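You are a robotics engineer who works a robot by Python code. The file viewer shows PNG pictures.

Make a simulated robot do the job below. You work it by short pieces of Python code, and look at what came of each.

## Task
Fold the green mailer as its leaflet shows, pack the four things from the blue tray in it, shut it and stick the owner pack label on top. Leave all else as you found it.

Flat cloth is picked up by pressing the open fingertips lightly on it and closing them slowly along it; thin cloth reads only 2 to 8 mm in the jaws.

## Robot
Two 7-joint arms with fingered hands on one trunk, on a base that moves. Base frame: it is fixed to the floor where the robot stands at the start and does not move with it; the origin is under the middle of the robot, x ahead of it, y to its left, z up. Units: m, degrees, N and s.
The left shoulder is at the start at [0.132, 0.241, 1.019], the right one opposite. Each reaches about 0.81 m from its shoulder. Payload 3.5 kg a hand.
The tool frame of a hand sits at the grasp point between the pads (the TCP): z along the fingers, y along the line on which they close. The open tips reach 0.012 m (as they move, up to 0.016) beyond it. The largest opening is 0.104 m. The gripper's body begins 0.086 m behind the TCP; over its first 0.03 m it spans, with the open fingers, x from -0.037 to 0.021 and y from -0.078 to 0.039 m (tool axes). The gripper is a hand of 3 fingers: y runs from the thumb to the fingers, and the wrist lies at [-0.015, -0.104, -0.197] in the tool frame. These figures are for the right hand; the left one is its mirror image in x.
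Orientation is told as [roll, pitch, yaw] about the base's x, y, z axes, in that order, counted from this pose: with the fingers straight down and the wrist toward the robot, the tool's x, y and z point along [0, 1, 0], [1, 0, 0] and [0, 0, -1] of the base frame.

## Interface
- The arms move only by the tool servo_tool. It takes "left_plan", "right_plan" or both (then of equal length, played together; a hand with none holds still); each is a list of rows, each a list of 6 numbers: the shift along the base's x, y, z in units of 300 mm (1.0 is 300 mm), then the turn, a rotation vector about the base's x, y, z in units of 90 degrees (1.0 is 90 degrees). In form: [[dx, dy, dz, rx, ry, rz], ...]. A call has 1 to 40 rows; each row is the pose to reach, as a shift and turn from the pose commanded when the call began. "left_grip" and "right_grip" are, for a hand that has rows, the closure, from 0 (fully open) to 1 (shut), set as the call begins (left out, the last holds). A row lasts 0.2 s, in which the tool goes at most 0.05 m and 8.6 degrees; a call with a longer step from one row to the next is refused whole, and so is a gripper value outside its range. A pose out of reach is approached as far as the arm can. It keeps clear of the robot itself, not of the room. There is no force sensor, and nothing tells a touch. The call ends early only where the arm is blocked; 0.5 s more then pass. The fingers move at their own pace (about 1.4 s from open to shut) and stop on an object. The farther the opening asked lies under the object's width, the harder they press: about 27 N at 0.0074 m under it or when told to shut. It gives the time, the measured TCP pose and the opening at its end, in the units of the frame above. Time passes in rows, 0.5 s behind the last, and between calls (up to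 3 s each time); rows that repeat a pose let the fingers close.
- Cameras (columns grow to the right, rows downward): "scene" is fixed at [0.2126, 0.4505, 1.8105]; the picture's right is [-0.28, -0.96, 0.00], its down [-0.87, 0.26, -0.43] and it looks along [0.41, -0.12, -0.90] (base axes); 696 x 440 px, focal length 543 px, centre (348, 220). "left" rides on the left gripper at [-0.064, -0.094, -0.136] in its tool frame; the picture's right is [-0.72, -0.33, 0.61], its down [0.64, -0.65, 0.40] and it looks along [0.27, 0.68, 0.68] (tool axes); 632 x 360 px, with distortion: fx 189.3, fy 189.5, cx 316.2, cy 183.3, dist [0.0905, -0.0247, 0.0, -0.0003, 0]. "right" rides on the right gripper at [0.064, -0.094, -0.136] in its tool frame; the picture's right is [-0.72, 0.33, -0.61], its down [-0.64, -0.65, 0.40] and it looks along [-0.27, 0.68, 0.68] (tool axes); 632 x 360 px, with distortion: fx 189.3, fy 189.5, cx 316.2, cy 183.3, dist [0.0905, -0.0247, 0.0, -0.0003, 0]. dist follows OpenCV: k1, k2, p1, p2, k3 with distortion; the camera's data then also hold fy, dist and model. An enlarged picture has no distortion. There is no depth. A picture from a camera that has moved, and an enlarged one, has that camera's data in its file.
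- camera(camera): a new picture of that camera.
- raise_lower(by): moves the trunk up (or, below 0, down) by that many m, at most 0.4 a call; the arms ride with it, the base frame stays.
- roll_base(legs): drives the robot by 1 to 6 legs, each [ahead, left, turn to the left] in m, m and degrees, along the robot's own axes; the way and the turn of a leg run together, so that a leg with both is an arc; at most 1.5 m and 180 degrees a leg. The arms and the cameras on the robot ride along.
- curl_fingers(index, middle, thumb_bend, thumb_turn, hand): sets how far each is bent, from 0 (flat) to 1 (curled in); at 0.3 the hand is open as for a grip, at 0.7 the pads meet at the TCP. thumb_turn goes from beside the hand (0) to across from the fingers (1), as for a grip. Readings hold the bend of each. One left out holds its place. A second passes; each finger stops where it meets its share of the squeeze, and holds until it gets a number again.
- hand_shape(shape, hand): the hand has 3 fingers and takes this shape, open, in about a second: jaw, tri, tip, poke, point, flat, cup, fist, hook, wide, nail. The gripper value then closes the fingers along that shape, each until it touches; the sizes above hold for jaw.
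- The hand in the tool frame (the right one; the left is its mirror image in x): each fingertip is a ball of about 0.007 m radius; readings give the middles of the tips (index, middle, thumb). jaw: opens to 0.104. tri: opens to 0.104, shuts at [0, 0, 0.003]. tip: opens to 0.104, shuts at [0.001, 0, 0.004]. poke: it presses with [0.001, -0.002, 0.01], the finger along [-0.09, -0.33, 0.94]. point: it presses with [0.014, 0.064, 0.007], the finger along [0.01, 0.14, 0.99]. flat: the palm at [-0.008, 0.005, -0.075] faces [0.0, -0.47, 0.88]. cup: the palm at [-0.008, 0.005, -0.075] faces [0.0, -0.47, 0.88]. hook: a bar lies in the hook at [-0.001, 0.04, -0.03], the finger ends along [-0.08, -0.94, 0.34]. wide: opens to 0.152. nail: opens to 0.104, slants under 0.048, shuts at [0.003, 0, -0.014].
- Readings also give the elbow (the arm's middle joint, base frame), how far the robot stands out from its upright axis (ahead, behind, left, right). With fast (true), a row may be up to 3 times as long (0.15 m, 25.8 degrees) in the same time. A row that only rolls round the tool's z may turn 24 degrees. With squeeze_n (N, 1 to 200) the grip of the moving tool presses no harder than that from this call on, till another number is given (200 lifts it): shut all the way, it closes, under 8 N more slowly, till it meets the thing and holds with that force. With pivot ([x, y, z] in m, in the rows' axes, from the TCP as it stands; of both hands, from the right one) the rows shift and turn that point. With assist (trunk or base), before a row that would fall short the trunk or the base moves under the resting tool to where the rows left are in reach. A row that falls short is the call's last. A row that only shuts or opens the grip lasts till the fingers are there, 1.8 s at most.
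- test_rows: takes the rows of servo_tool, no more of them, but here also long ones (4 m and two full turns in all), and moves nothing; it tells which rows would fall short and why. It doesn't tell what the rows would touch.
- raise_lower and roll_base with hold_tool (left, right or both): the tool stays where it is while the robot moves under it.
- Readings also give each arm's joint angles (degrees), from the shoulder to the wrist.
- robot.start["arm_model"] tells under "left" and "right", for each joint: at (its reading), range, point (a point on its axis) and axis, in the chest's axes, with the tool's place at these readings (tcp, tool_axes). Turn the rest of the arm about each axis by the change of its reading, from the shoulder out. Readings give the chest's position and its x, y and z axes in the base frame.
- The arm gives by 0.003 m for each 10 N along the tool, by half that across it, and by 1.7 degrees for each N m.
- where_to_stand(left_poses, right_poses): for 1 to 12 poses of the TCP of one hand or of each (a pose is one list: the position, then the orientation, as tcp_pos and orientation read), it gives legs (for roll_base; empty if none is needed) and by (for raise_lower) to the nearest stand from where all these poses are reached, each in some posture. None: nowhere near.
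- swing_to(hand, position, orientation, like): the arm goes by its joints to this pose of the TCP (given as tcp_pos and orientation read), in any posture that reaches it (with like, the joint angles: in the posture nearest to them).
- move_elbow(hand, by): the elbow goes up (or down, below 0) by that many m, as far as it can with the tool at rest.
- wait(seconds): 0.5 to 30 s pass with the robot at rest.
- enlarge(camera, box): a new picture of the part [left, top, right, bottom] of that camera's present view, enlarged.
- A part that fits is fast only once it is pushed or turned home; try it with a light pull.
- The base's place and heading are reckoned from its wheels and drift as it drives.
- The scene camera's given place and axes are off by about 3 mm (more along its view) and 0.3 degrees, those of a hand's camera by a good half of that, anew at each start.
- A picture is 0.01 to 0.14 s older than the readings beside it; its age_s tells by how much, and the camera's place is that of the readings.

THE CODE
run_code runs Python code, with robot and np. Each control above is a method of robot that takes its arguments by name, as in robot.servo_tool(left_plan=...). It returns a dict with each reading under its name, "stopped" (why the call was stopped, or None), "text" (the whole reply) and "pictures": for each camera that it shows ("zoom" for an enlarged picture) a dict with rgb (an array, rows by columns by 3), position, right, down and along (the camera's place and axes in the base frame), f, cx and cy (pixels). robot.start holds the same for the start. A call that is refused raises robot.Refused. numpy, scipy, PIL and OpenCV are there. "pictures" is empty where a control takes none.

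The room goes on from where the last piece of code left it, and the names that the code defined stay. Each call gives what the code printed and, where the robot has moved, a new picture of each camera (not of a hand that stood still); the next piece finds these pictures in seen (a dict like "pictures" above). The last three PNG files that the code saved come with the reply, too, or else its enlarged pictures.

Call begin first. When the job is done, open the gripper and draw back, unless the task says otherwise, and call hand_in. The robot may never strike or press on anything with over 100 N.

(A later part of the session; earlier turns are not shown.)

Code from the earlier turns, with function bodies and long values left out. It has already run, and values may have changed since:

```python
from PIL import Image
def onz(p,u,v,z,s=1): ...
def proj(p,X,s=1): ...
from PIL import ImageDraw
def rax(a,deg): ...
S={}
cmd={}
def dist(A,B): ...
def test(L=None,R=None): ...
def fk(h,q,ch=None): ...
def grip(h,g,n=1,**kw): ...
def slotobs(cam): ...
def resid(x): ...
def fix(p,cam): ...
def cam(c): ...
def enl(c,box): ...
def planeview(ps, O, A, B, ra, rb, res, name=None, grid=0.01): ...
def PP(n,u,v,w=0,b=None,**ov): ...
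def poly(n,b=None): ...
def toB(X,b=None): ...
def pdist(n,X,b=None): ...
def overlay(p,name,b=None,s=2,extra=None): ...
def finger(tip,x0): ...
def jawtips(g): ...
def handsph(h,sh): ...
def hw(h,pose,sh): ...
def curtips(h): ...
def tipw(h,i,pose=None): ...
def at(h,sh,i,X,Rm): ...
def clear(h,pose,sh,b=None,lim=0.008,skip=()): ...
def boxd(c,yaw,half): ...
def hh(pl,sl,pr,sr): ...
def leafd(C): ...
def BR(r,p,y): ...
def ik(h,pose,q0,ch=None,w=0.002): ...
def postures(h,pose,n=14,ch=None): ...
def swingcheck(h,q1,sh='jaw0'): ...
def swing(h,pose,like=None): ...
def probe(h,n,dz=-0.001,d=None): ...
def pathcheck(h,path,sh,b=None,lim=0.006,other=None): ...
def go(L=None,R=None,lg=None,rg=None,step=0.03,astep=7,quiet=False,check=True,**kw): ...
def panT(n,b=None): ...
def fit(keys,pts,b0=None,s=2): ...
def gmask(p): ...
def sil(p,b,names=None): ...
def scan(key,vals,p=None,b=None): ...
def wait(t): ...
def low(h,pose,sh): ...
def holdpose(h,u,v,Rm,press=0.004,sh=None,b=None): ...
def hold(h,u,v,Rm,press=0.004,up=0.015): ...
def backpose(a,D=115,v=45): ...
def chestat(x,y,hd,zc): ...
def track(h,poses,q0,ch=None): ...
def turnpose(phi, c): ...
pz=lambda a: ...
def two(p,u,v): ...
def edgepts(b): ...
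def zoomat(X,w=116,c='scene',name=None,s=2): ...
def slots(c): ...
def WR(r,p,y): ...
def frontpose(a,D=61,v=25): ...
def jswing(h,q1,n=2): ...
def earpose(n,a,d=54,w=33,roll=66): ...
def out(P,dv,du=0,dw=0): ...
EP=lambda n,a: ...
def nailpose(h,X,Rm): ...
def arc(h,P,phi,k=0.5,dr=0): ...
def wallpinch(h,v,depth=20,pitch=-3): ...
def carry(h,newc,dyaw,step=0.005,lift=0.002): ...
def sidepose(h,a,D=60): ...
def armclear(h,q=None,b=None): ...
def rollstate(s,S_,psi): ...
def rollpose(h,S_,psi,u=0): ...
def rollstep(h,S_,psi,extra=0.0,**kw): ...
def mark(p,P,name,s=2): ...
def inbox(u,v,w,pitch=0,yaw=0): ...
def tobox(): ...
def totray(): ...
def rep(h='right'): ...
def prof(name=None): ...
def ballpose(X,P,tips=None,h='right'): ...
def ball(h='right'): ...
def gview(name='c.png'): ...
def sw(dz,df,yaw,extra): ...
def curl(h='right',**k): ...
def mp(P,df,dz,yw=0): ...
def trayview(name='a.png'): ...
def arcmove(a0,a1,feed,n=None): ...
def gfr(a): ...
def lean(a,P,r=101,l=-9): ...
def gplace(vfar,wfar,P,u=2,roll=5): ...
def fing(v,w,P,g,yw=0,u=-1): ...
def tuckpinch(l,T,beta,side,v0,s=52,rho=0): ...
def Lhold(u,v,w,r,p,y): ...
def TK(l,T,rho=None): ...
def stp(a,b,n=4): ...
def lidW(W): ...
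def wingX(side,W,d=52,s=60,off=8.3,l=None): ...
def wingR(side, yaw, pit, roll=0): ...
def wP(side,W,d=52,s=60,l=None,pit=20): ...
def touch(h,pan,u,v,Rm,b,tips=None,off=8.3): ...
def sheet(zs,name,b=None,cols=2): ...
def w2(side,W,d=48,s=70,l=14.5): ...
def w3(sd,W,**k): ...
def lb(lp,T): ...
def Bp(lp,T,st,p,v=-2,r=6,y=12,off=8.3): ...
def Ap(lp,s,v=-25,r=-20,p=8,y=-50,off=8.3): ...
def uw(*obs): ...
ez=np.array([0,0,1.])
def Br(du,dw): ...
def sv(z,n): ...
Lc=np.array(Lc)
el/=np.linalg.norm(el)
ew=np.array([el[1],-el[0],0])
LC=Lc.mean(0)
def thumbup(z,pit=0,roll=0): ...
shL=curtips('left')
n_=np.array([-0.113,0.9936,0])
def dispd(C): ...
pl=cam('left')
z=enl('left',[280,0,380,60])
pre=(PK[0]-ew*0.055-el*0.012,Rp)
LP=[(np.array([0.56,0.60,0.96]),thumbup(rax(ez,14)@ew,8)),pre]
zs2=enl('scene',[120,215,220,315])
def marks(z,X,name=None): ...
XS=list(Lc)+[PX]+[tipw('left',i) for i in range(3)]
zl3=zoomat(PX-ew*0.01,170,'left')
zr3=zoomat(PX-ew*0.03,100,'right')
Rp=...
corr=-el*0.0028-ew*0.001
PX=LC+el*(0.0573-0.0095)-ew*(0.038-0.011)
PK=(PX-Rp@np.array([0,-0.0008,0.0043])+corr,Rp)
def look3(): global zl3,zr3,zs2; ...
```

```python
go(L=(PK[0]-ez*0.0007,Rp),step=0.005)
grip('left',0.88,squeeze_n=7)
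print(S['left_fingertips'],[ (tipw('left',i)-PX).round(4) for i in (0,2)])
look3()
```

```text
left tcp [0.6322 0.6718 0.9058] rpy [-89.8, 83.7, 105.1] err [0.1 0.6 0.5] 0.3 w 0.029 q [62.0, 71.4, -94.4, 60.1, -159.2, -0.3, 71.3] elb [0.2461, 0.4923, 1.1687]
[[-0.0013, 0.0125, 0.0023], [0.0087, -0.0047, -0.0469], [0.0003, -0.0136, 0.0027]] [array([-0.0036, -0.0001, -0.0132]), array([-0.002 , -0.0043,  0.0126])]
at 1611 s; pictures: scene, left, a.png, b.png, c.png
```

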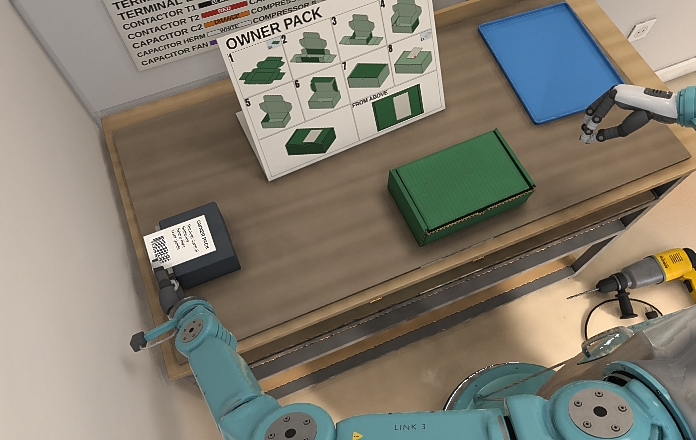

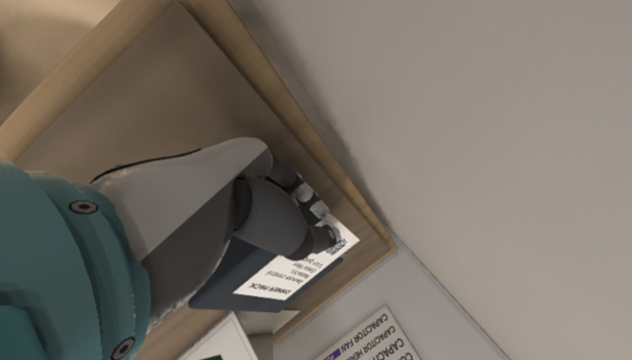

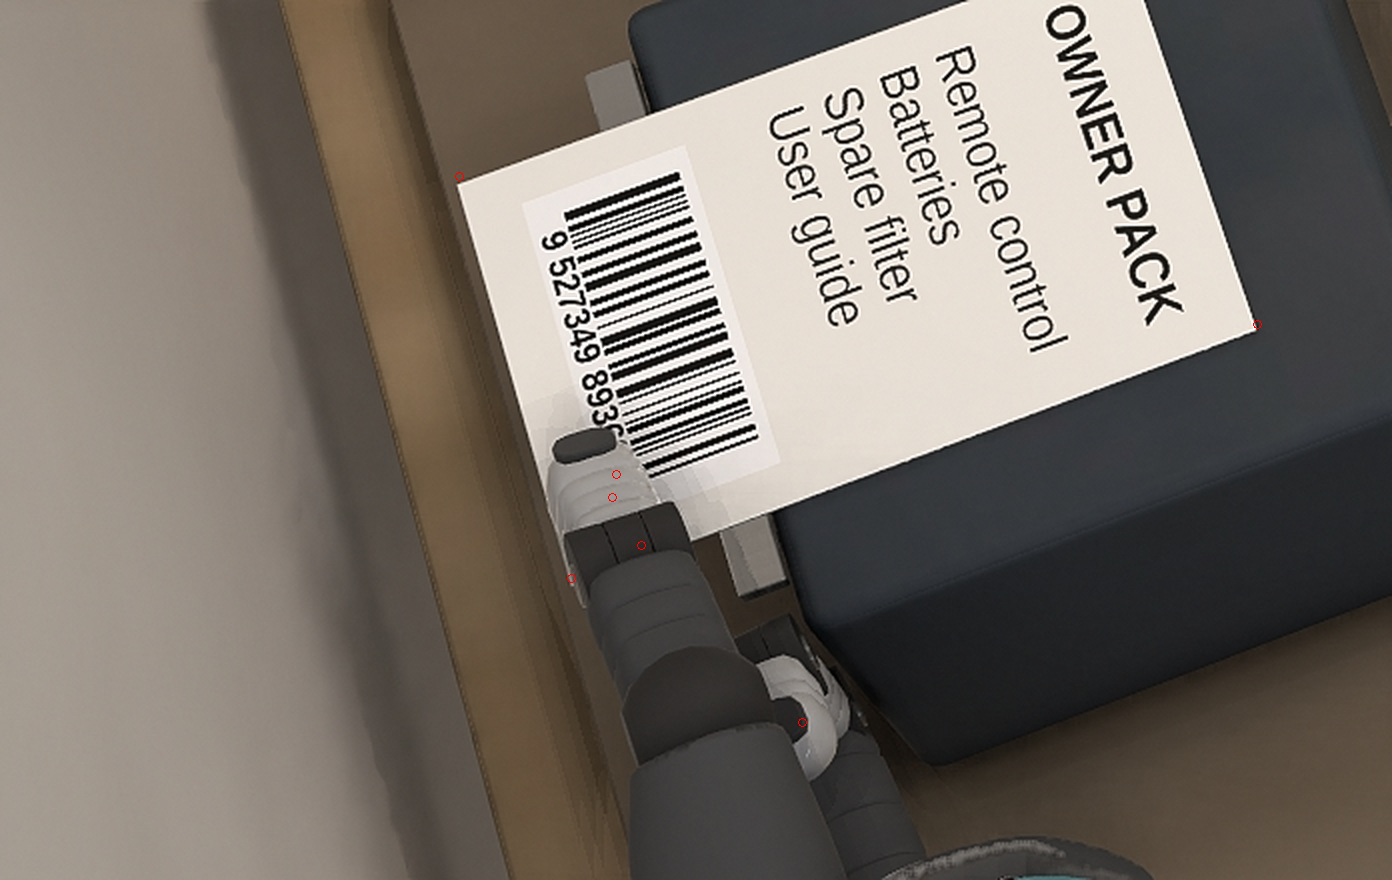

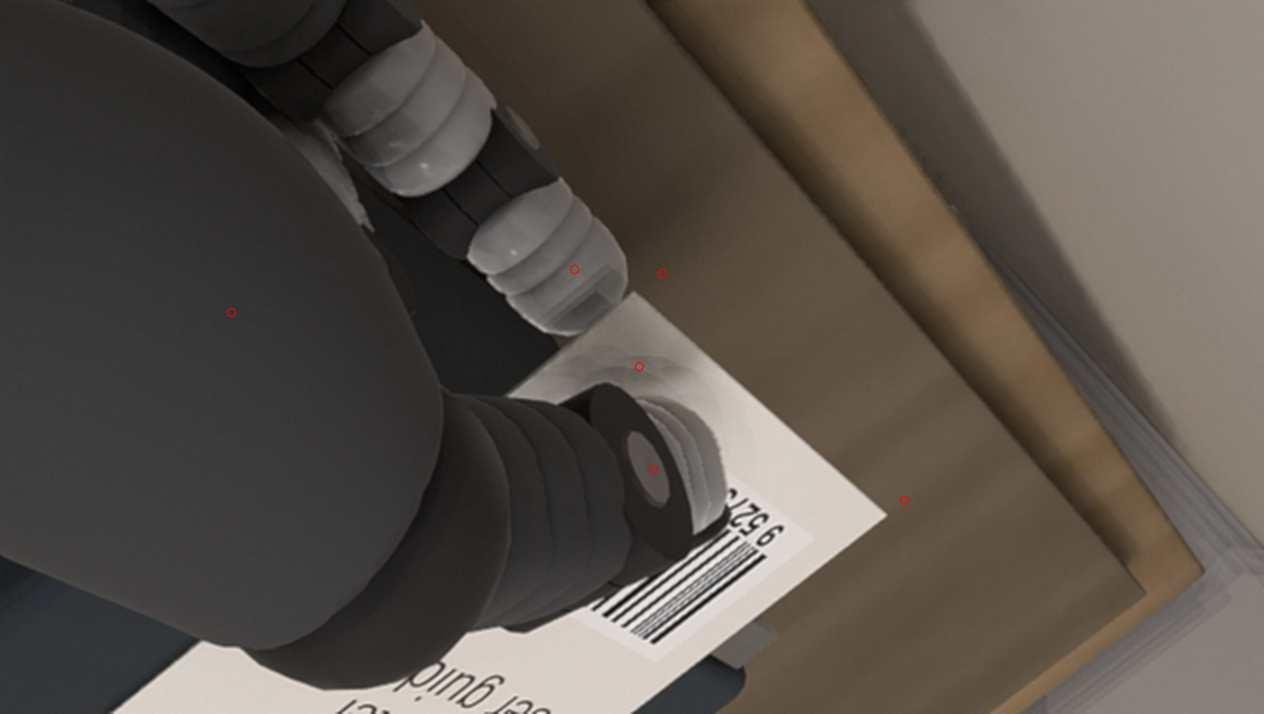

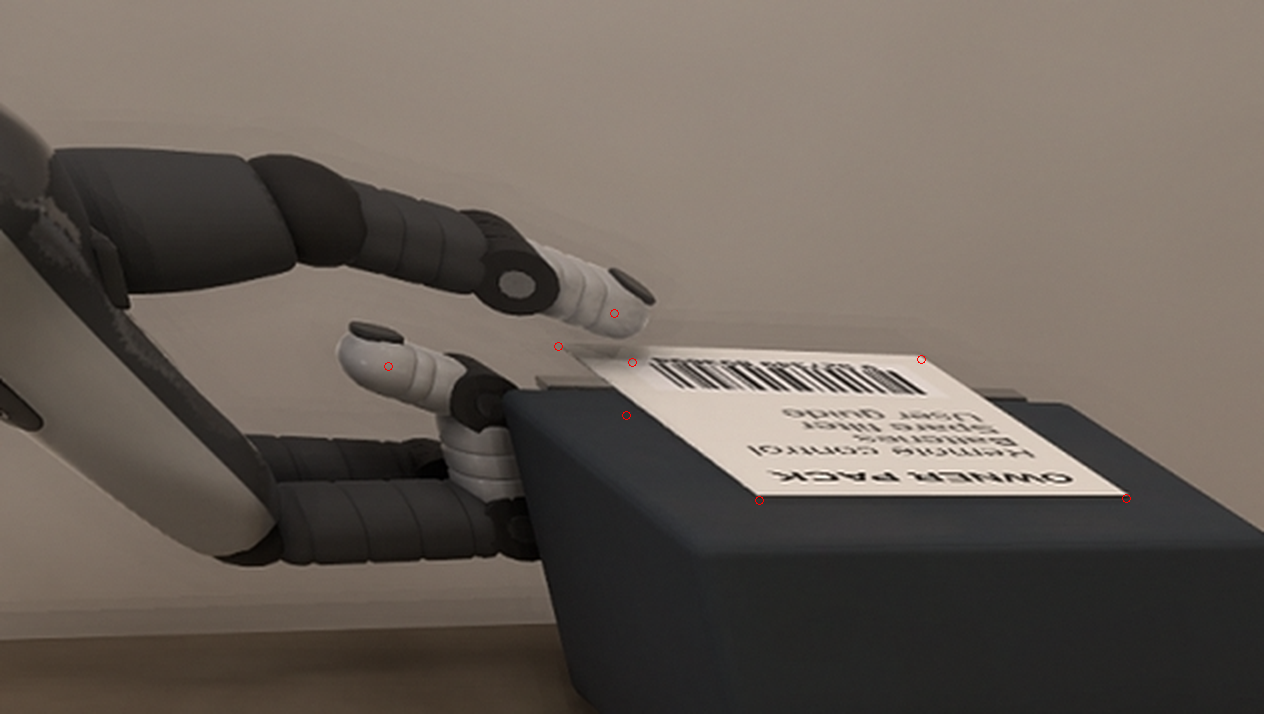

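```python
go(L=(cmd['left'][0]+ew*0.0025-el*0.001,Rp),step=0.005)
grip('left',1,squeeze_n=7); wait(1)
print(S['left_fingertips'],S['left_grip_width'],[ (tipw('left',i)-PX).round(4) for i in (0,2)])
look3()
```

```text
left tcp [0.6338 0.671  0.9061] rpy [-89.8, 83.7, 105.2] err [-0.9  0.6  0.8] 0.3 w 0.0149 q [62.7, 71.0, -95.3, 59.8, -159.0, -0.2, 71.4] elb [0.2468, 0.4924, 1.173]
[[-0.0024, 0.0034, 0.0042], [0.0087, -0.002, -0.0578], [-0.0001, -0.0074, 0.0028]] 0.0001 [array([ 0.0005, -0.0009, -0.0047]), array([ 0.0001, -0.0047,  0.0058])]
at 1614 s; pictures: scene, left, a.png, b.png, c.png
```

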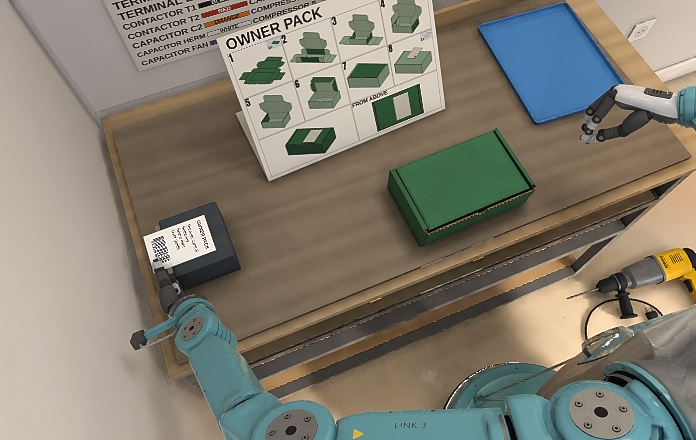

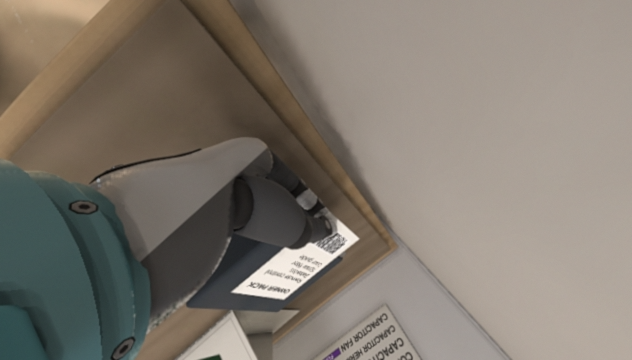

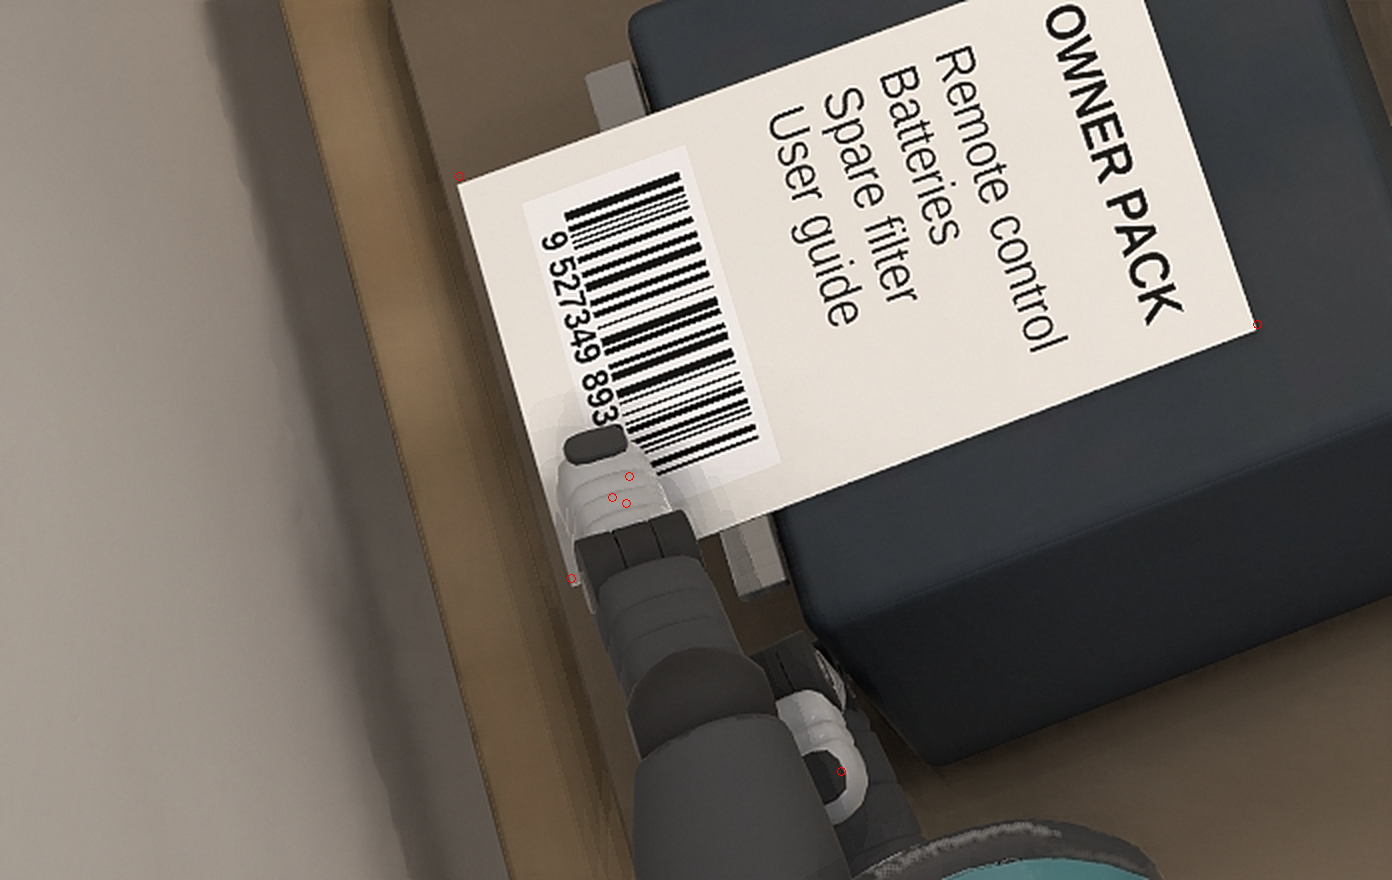

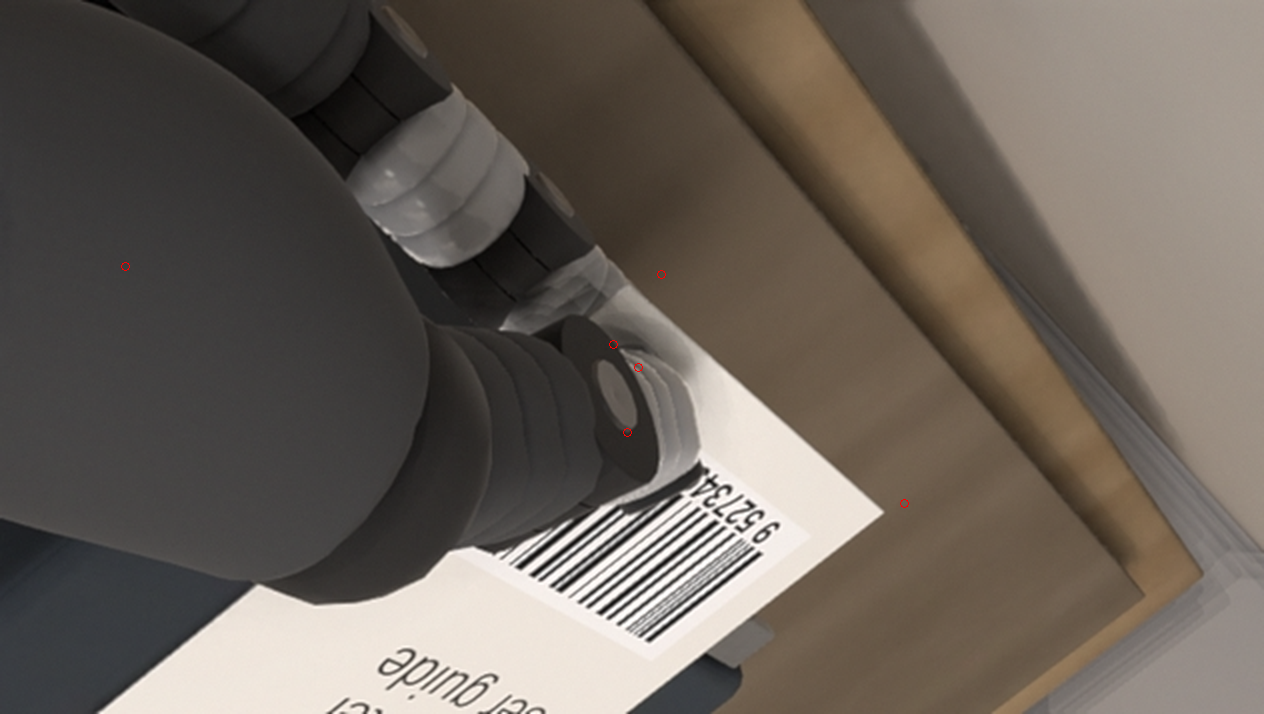

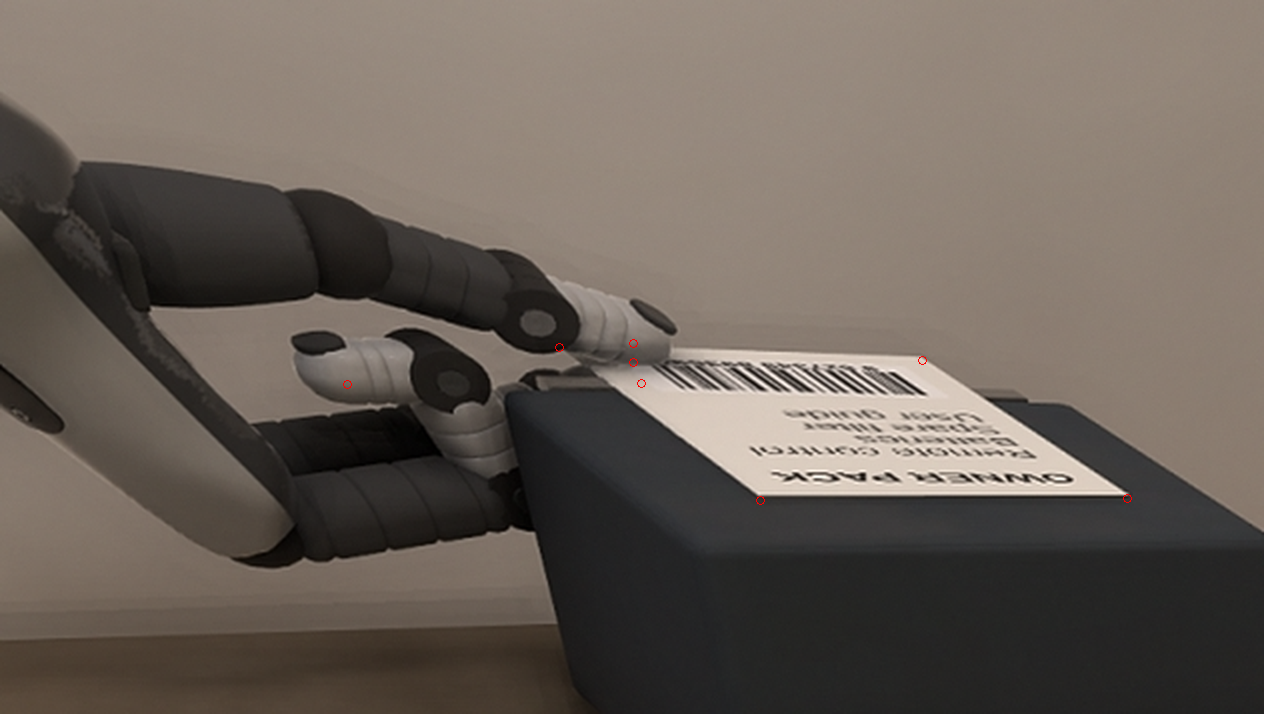

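```python
PKc=cmd['left']
go(L=(PKc[0]+ez*0.008,Rp),step=0.0015)
print(S['left_fingertips'],S['left_grip_width'])
look3()
```

```text
left tcp [0.6341 0.6696 0.9126] rpy [-89.8, 83.7, 105.2] err [-0.6 -0.8 -0.7] 0.3 w 0.0001 q [65.9, 72.0, -98.6, 61.3, -158.2, 0.2, 71.6] elb [0.2461, 0.494, 1.1757]
[[-0.0021, 0.006, 0.0038], [0.0088, -0.0029, -0.0559], [-0.0001, -0.0074, 0.0028]] 0.0001
at 1616 s; pictures: scene, left, a.png, b.png, c.png
```

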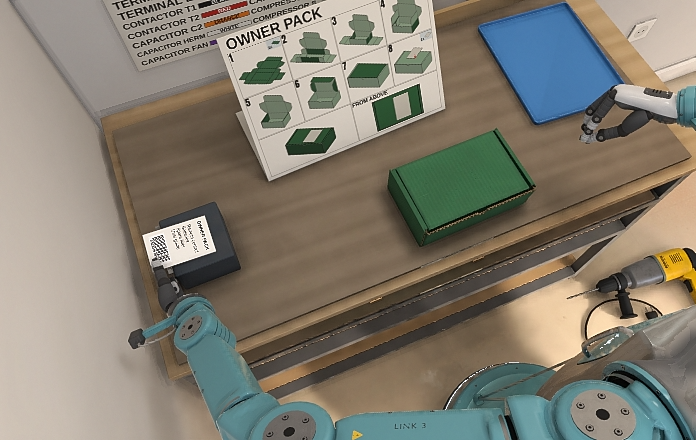

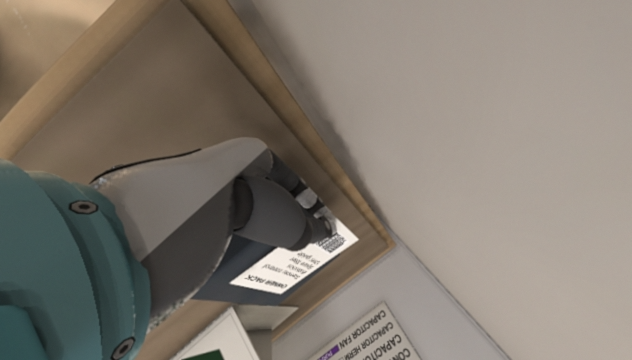

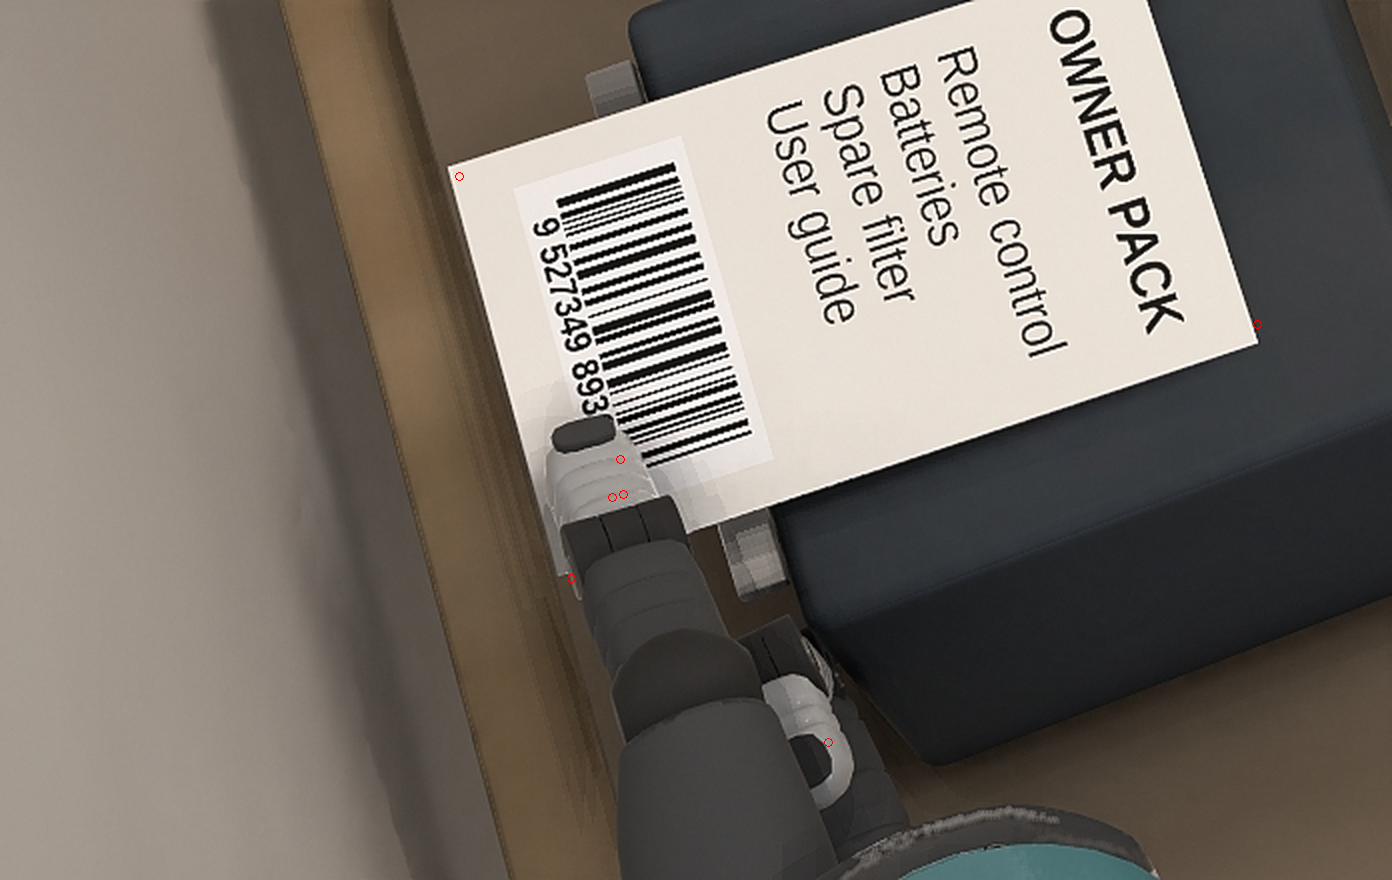

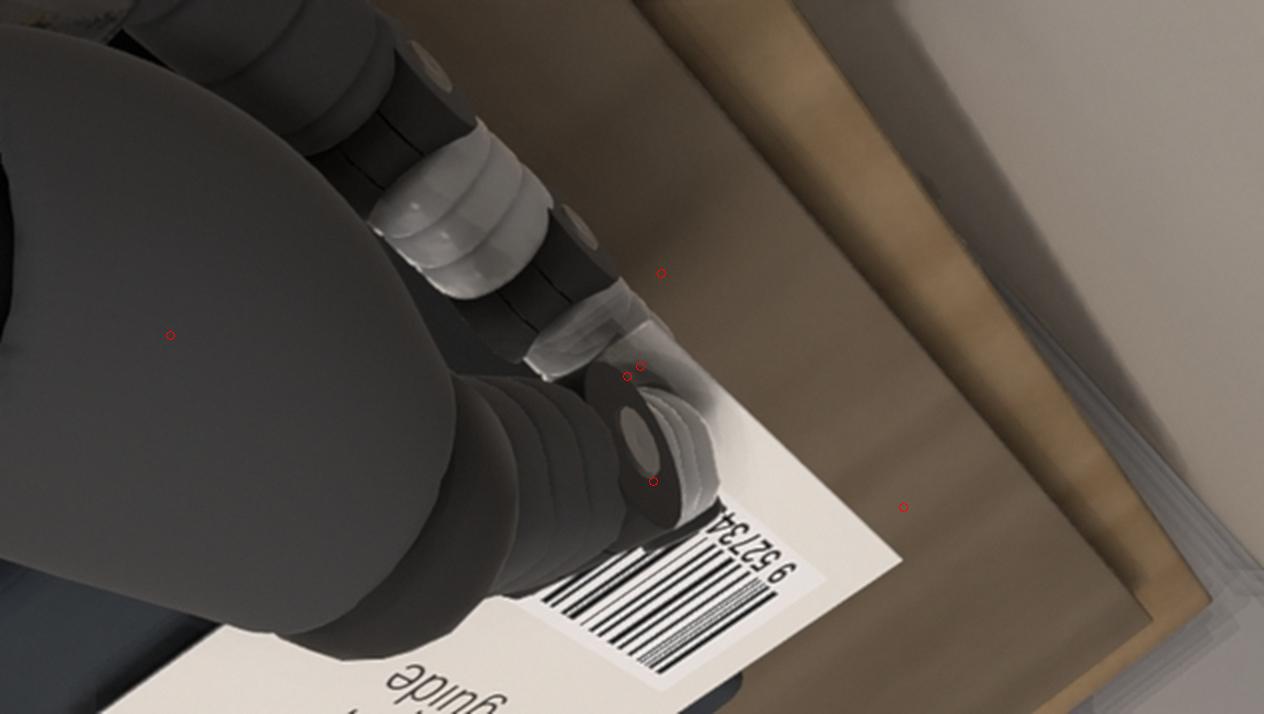

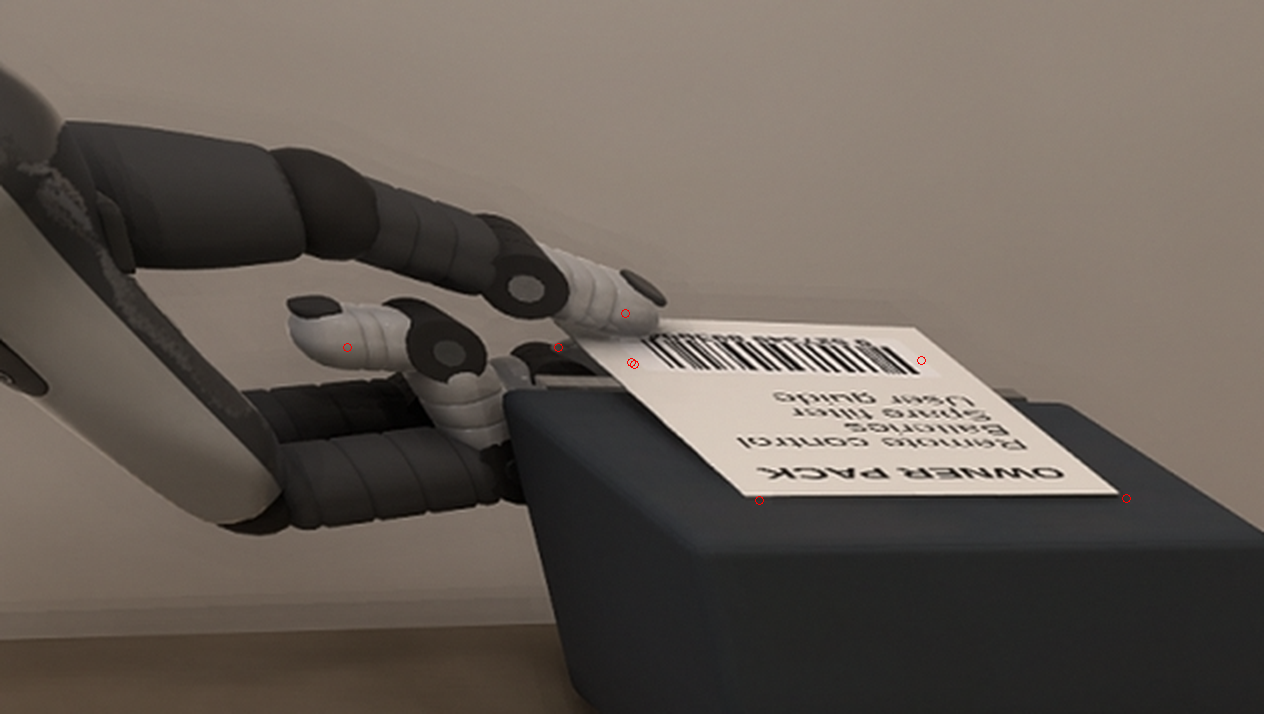

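```python
go(L=[(PKc[0]+ez*0.015-ew*0.003+el*0.001,Rp),(PKc[0]+ez*0.035-ew*0.006+el*0.001,Rp)],step=0.003)
print(S['left_fingertips'],S['left_grip_width'])
look3()
```

```text
left tcp [0.6282 0.6714 0.9415] rpy [-90.0, 83.8, 104.9] err [-0.5  0.6  1.2] 0.2 w 0.0001 q [79.2, 75.8, -112.0, 67.2, -154.9, 1.7, 70.8] elb [0.2357, 0.4995, 1.2033]
[[-0.002, 0.0059, 0.0038], [0.0091, -0.0025, -0.0537], [0.0007, -0.0067, 0.0038]] 0.0001
at 1618 s; pictures: scene, left, a.png, b.png, c.png
```

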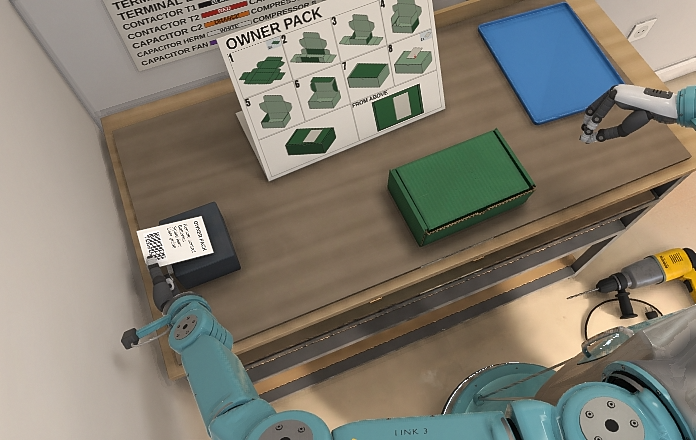

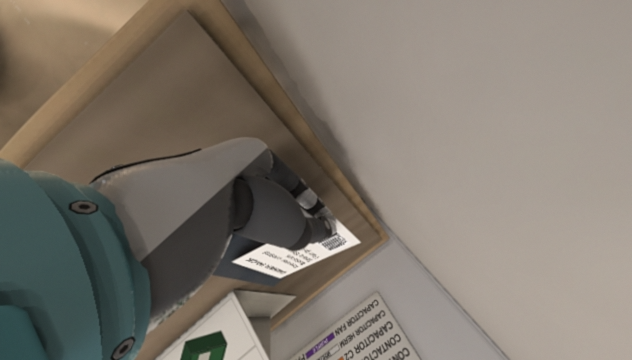

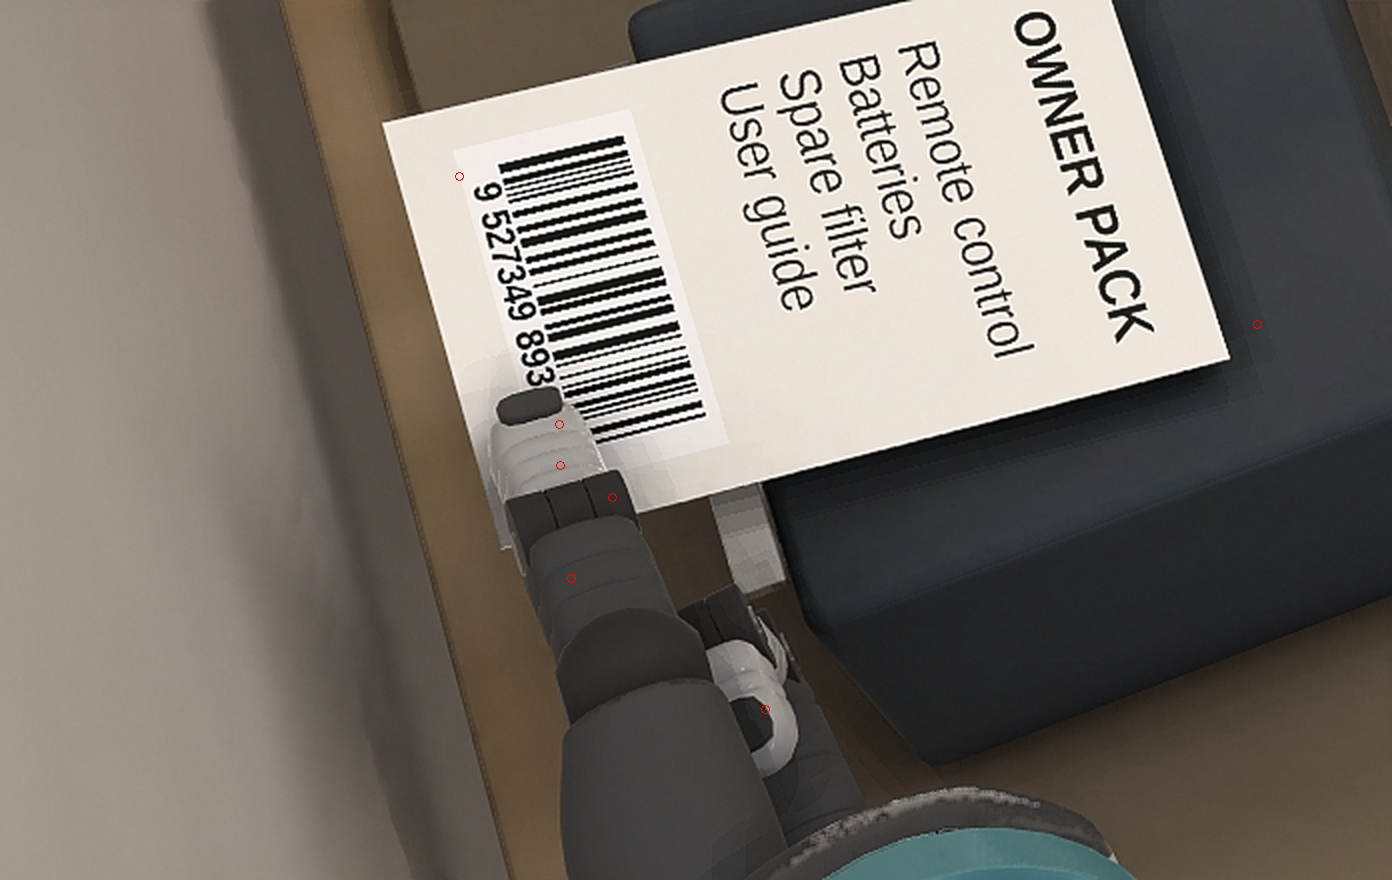

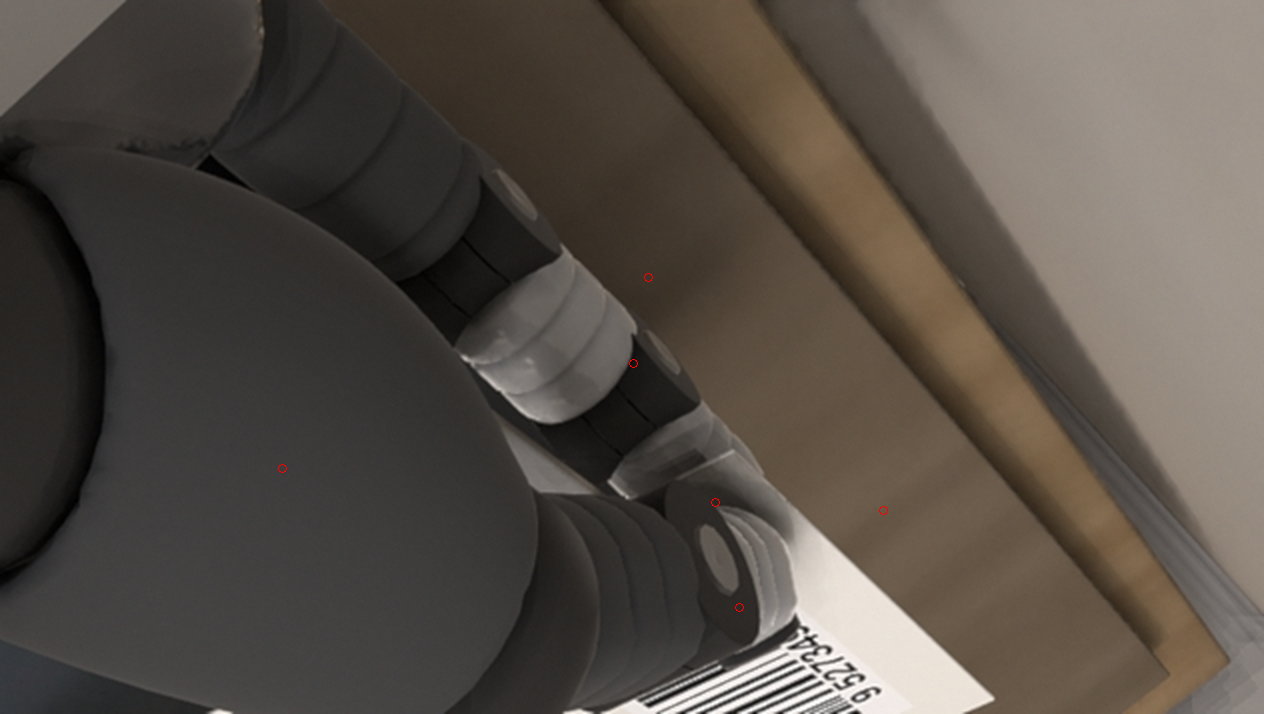

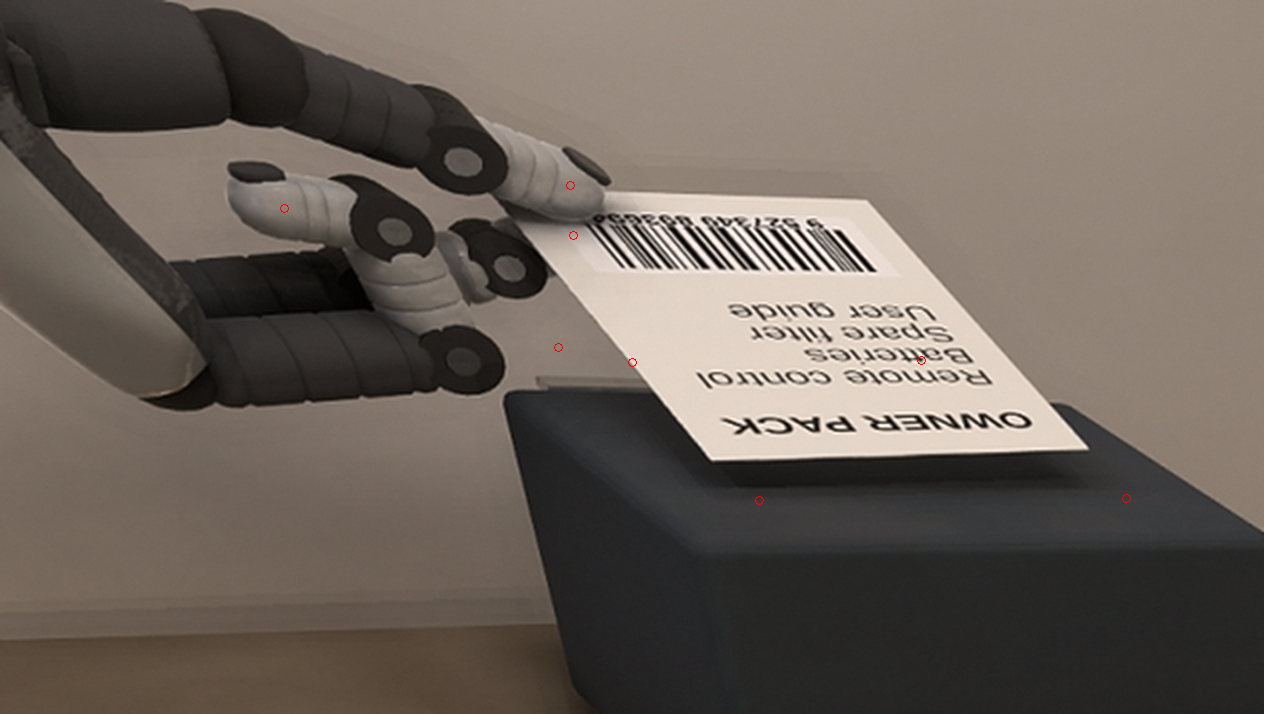

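```python
shL=curtips('left')
def tu(yaw,pit,roll=6): 
    Rm=thumbup(rax(ez,yaw)@ew,pit,roll); R2=thumbup(rax(ez,yaw)@ew,pit,-roll)
    return Rm if (Rm[:,0]@ez<0)==(roll>0) else R2
print(dist((cmd['left'][0],tu(9,0,6)),cmd['left']))
LP=[(PKc[0]+ez*0.075-ew*0.008,Rp),(np.array([0.63,0.60,1.0]),tu(5,5,3)),(np.array([0.64,0.45,1.02]),tu(-20,12,-5)),(np.array([0.66,0.30,1.02]),tu(-50,18,-8))]
pathcheck('left',LP,shL,lim=0.02)
print(test(L=LP))
for t in track('left',LP,S['left_joint angles']): print(t)
```

```text
(np.float64(0.0), np.float64(0.0))
left clear: {('disp', 'mid'): 18} 
every row is in reach
left fingertips at the last pose, as now bent (base frame): [[0.662, 0.3, 1.014], [0.618, 0.329, 1.041], [0.664, 0.297, 1.025]]
(array([  68.,   81.,  -90.,   74., -109.,   11.,   18.]), 0.0, 55)
(array([  62.,   85.,  -76.,   89., -114.,   24.,   24.]), 0.0, 50)
(array([ 62.,  84., -67., 100., -87.,  39.,  -6.]), 0.0, 44)
(array([ 70.,  67., -68.,  96., -80.,  59., -23.]), 0.0, 48)
at 1618 s; pictures: scene
```

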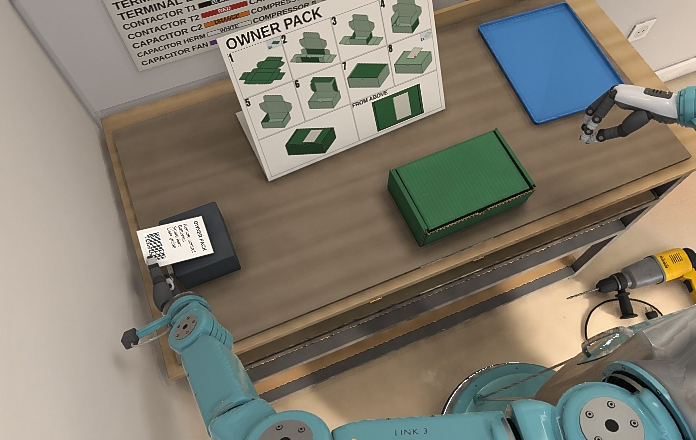

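```python
go(L=LP[0],step=0.008,quiet=True)
go(L=LP[1:],step=0.012,astep=3)
print(S['left_fingertips'])
Cx=cmd['left'][0]+cmd['left'][1]@np.array([0.045,0.005,0.025])
zs2=zoomat(Cx,150,'scene'); sv(zs2,'a.png')
zl3=zoomat(Cx,230,'left'); sv(zl3,'b.png')
zr3=zoomat(Cx,110,'right'); sv(zr3,'c.png')
```

```text
left tcp [0.6591 0.3008 1.0192] rpy [22.8, 70.6, 160.2] err [-0.9  0.8 -0.8] 0.3 w 0.0001 q [112.3, 65.9, -121.5, 97.0, -60.9, 43.6, -29.6] elb [0.2889, 0.4856, 1.2611]
[[-0.002, 0.0059, 0.0038], [0.0091, -0.0025, -0.0537], [0.0007, -0.0067, 0.0038]]
at 1627 s; pictures: scene, left, a.png, b.png, c.png
```

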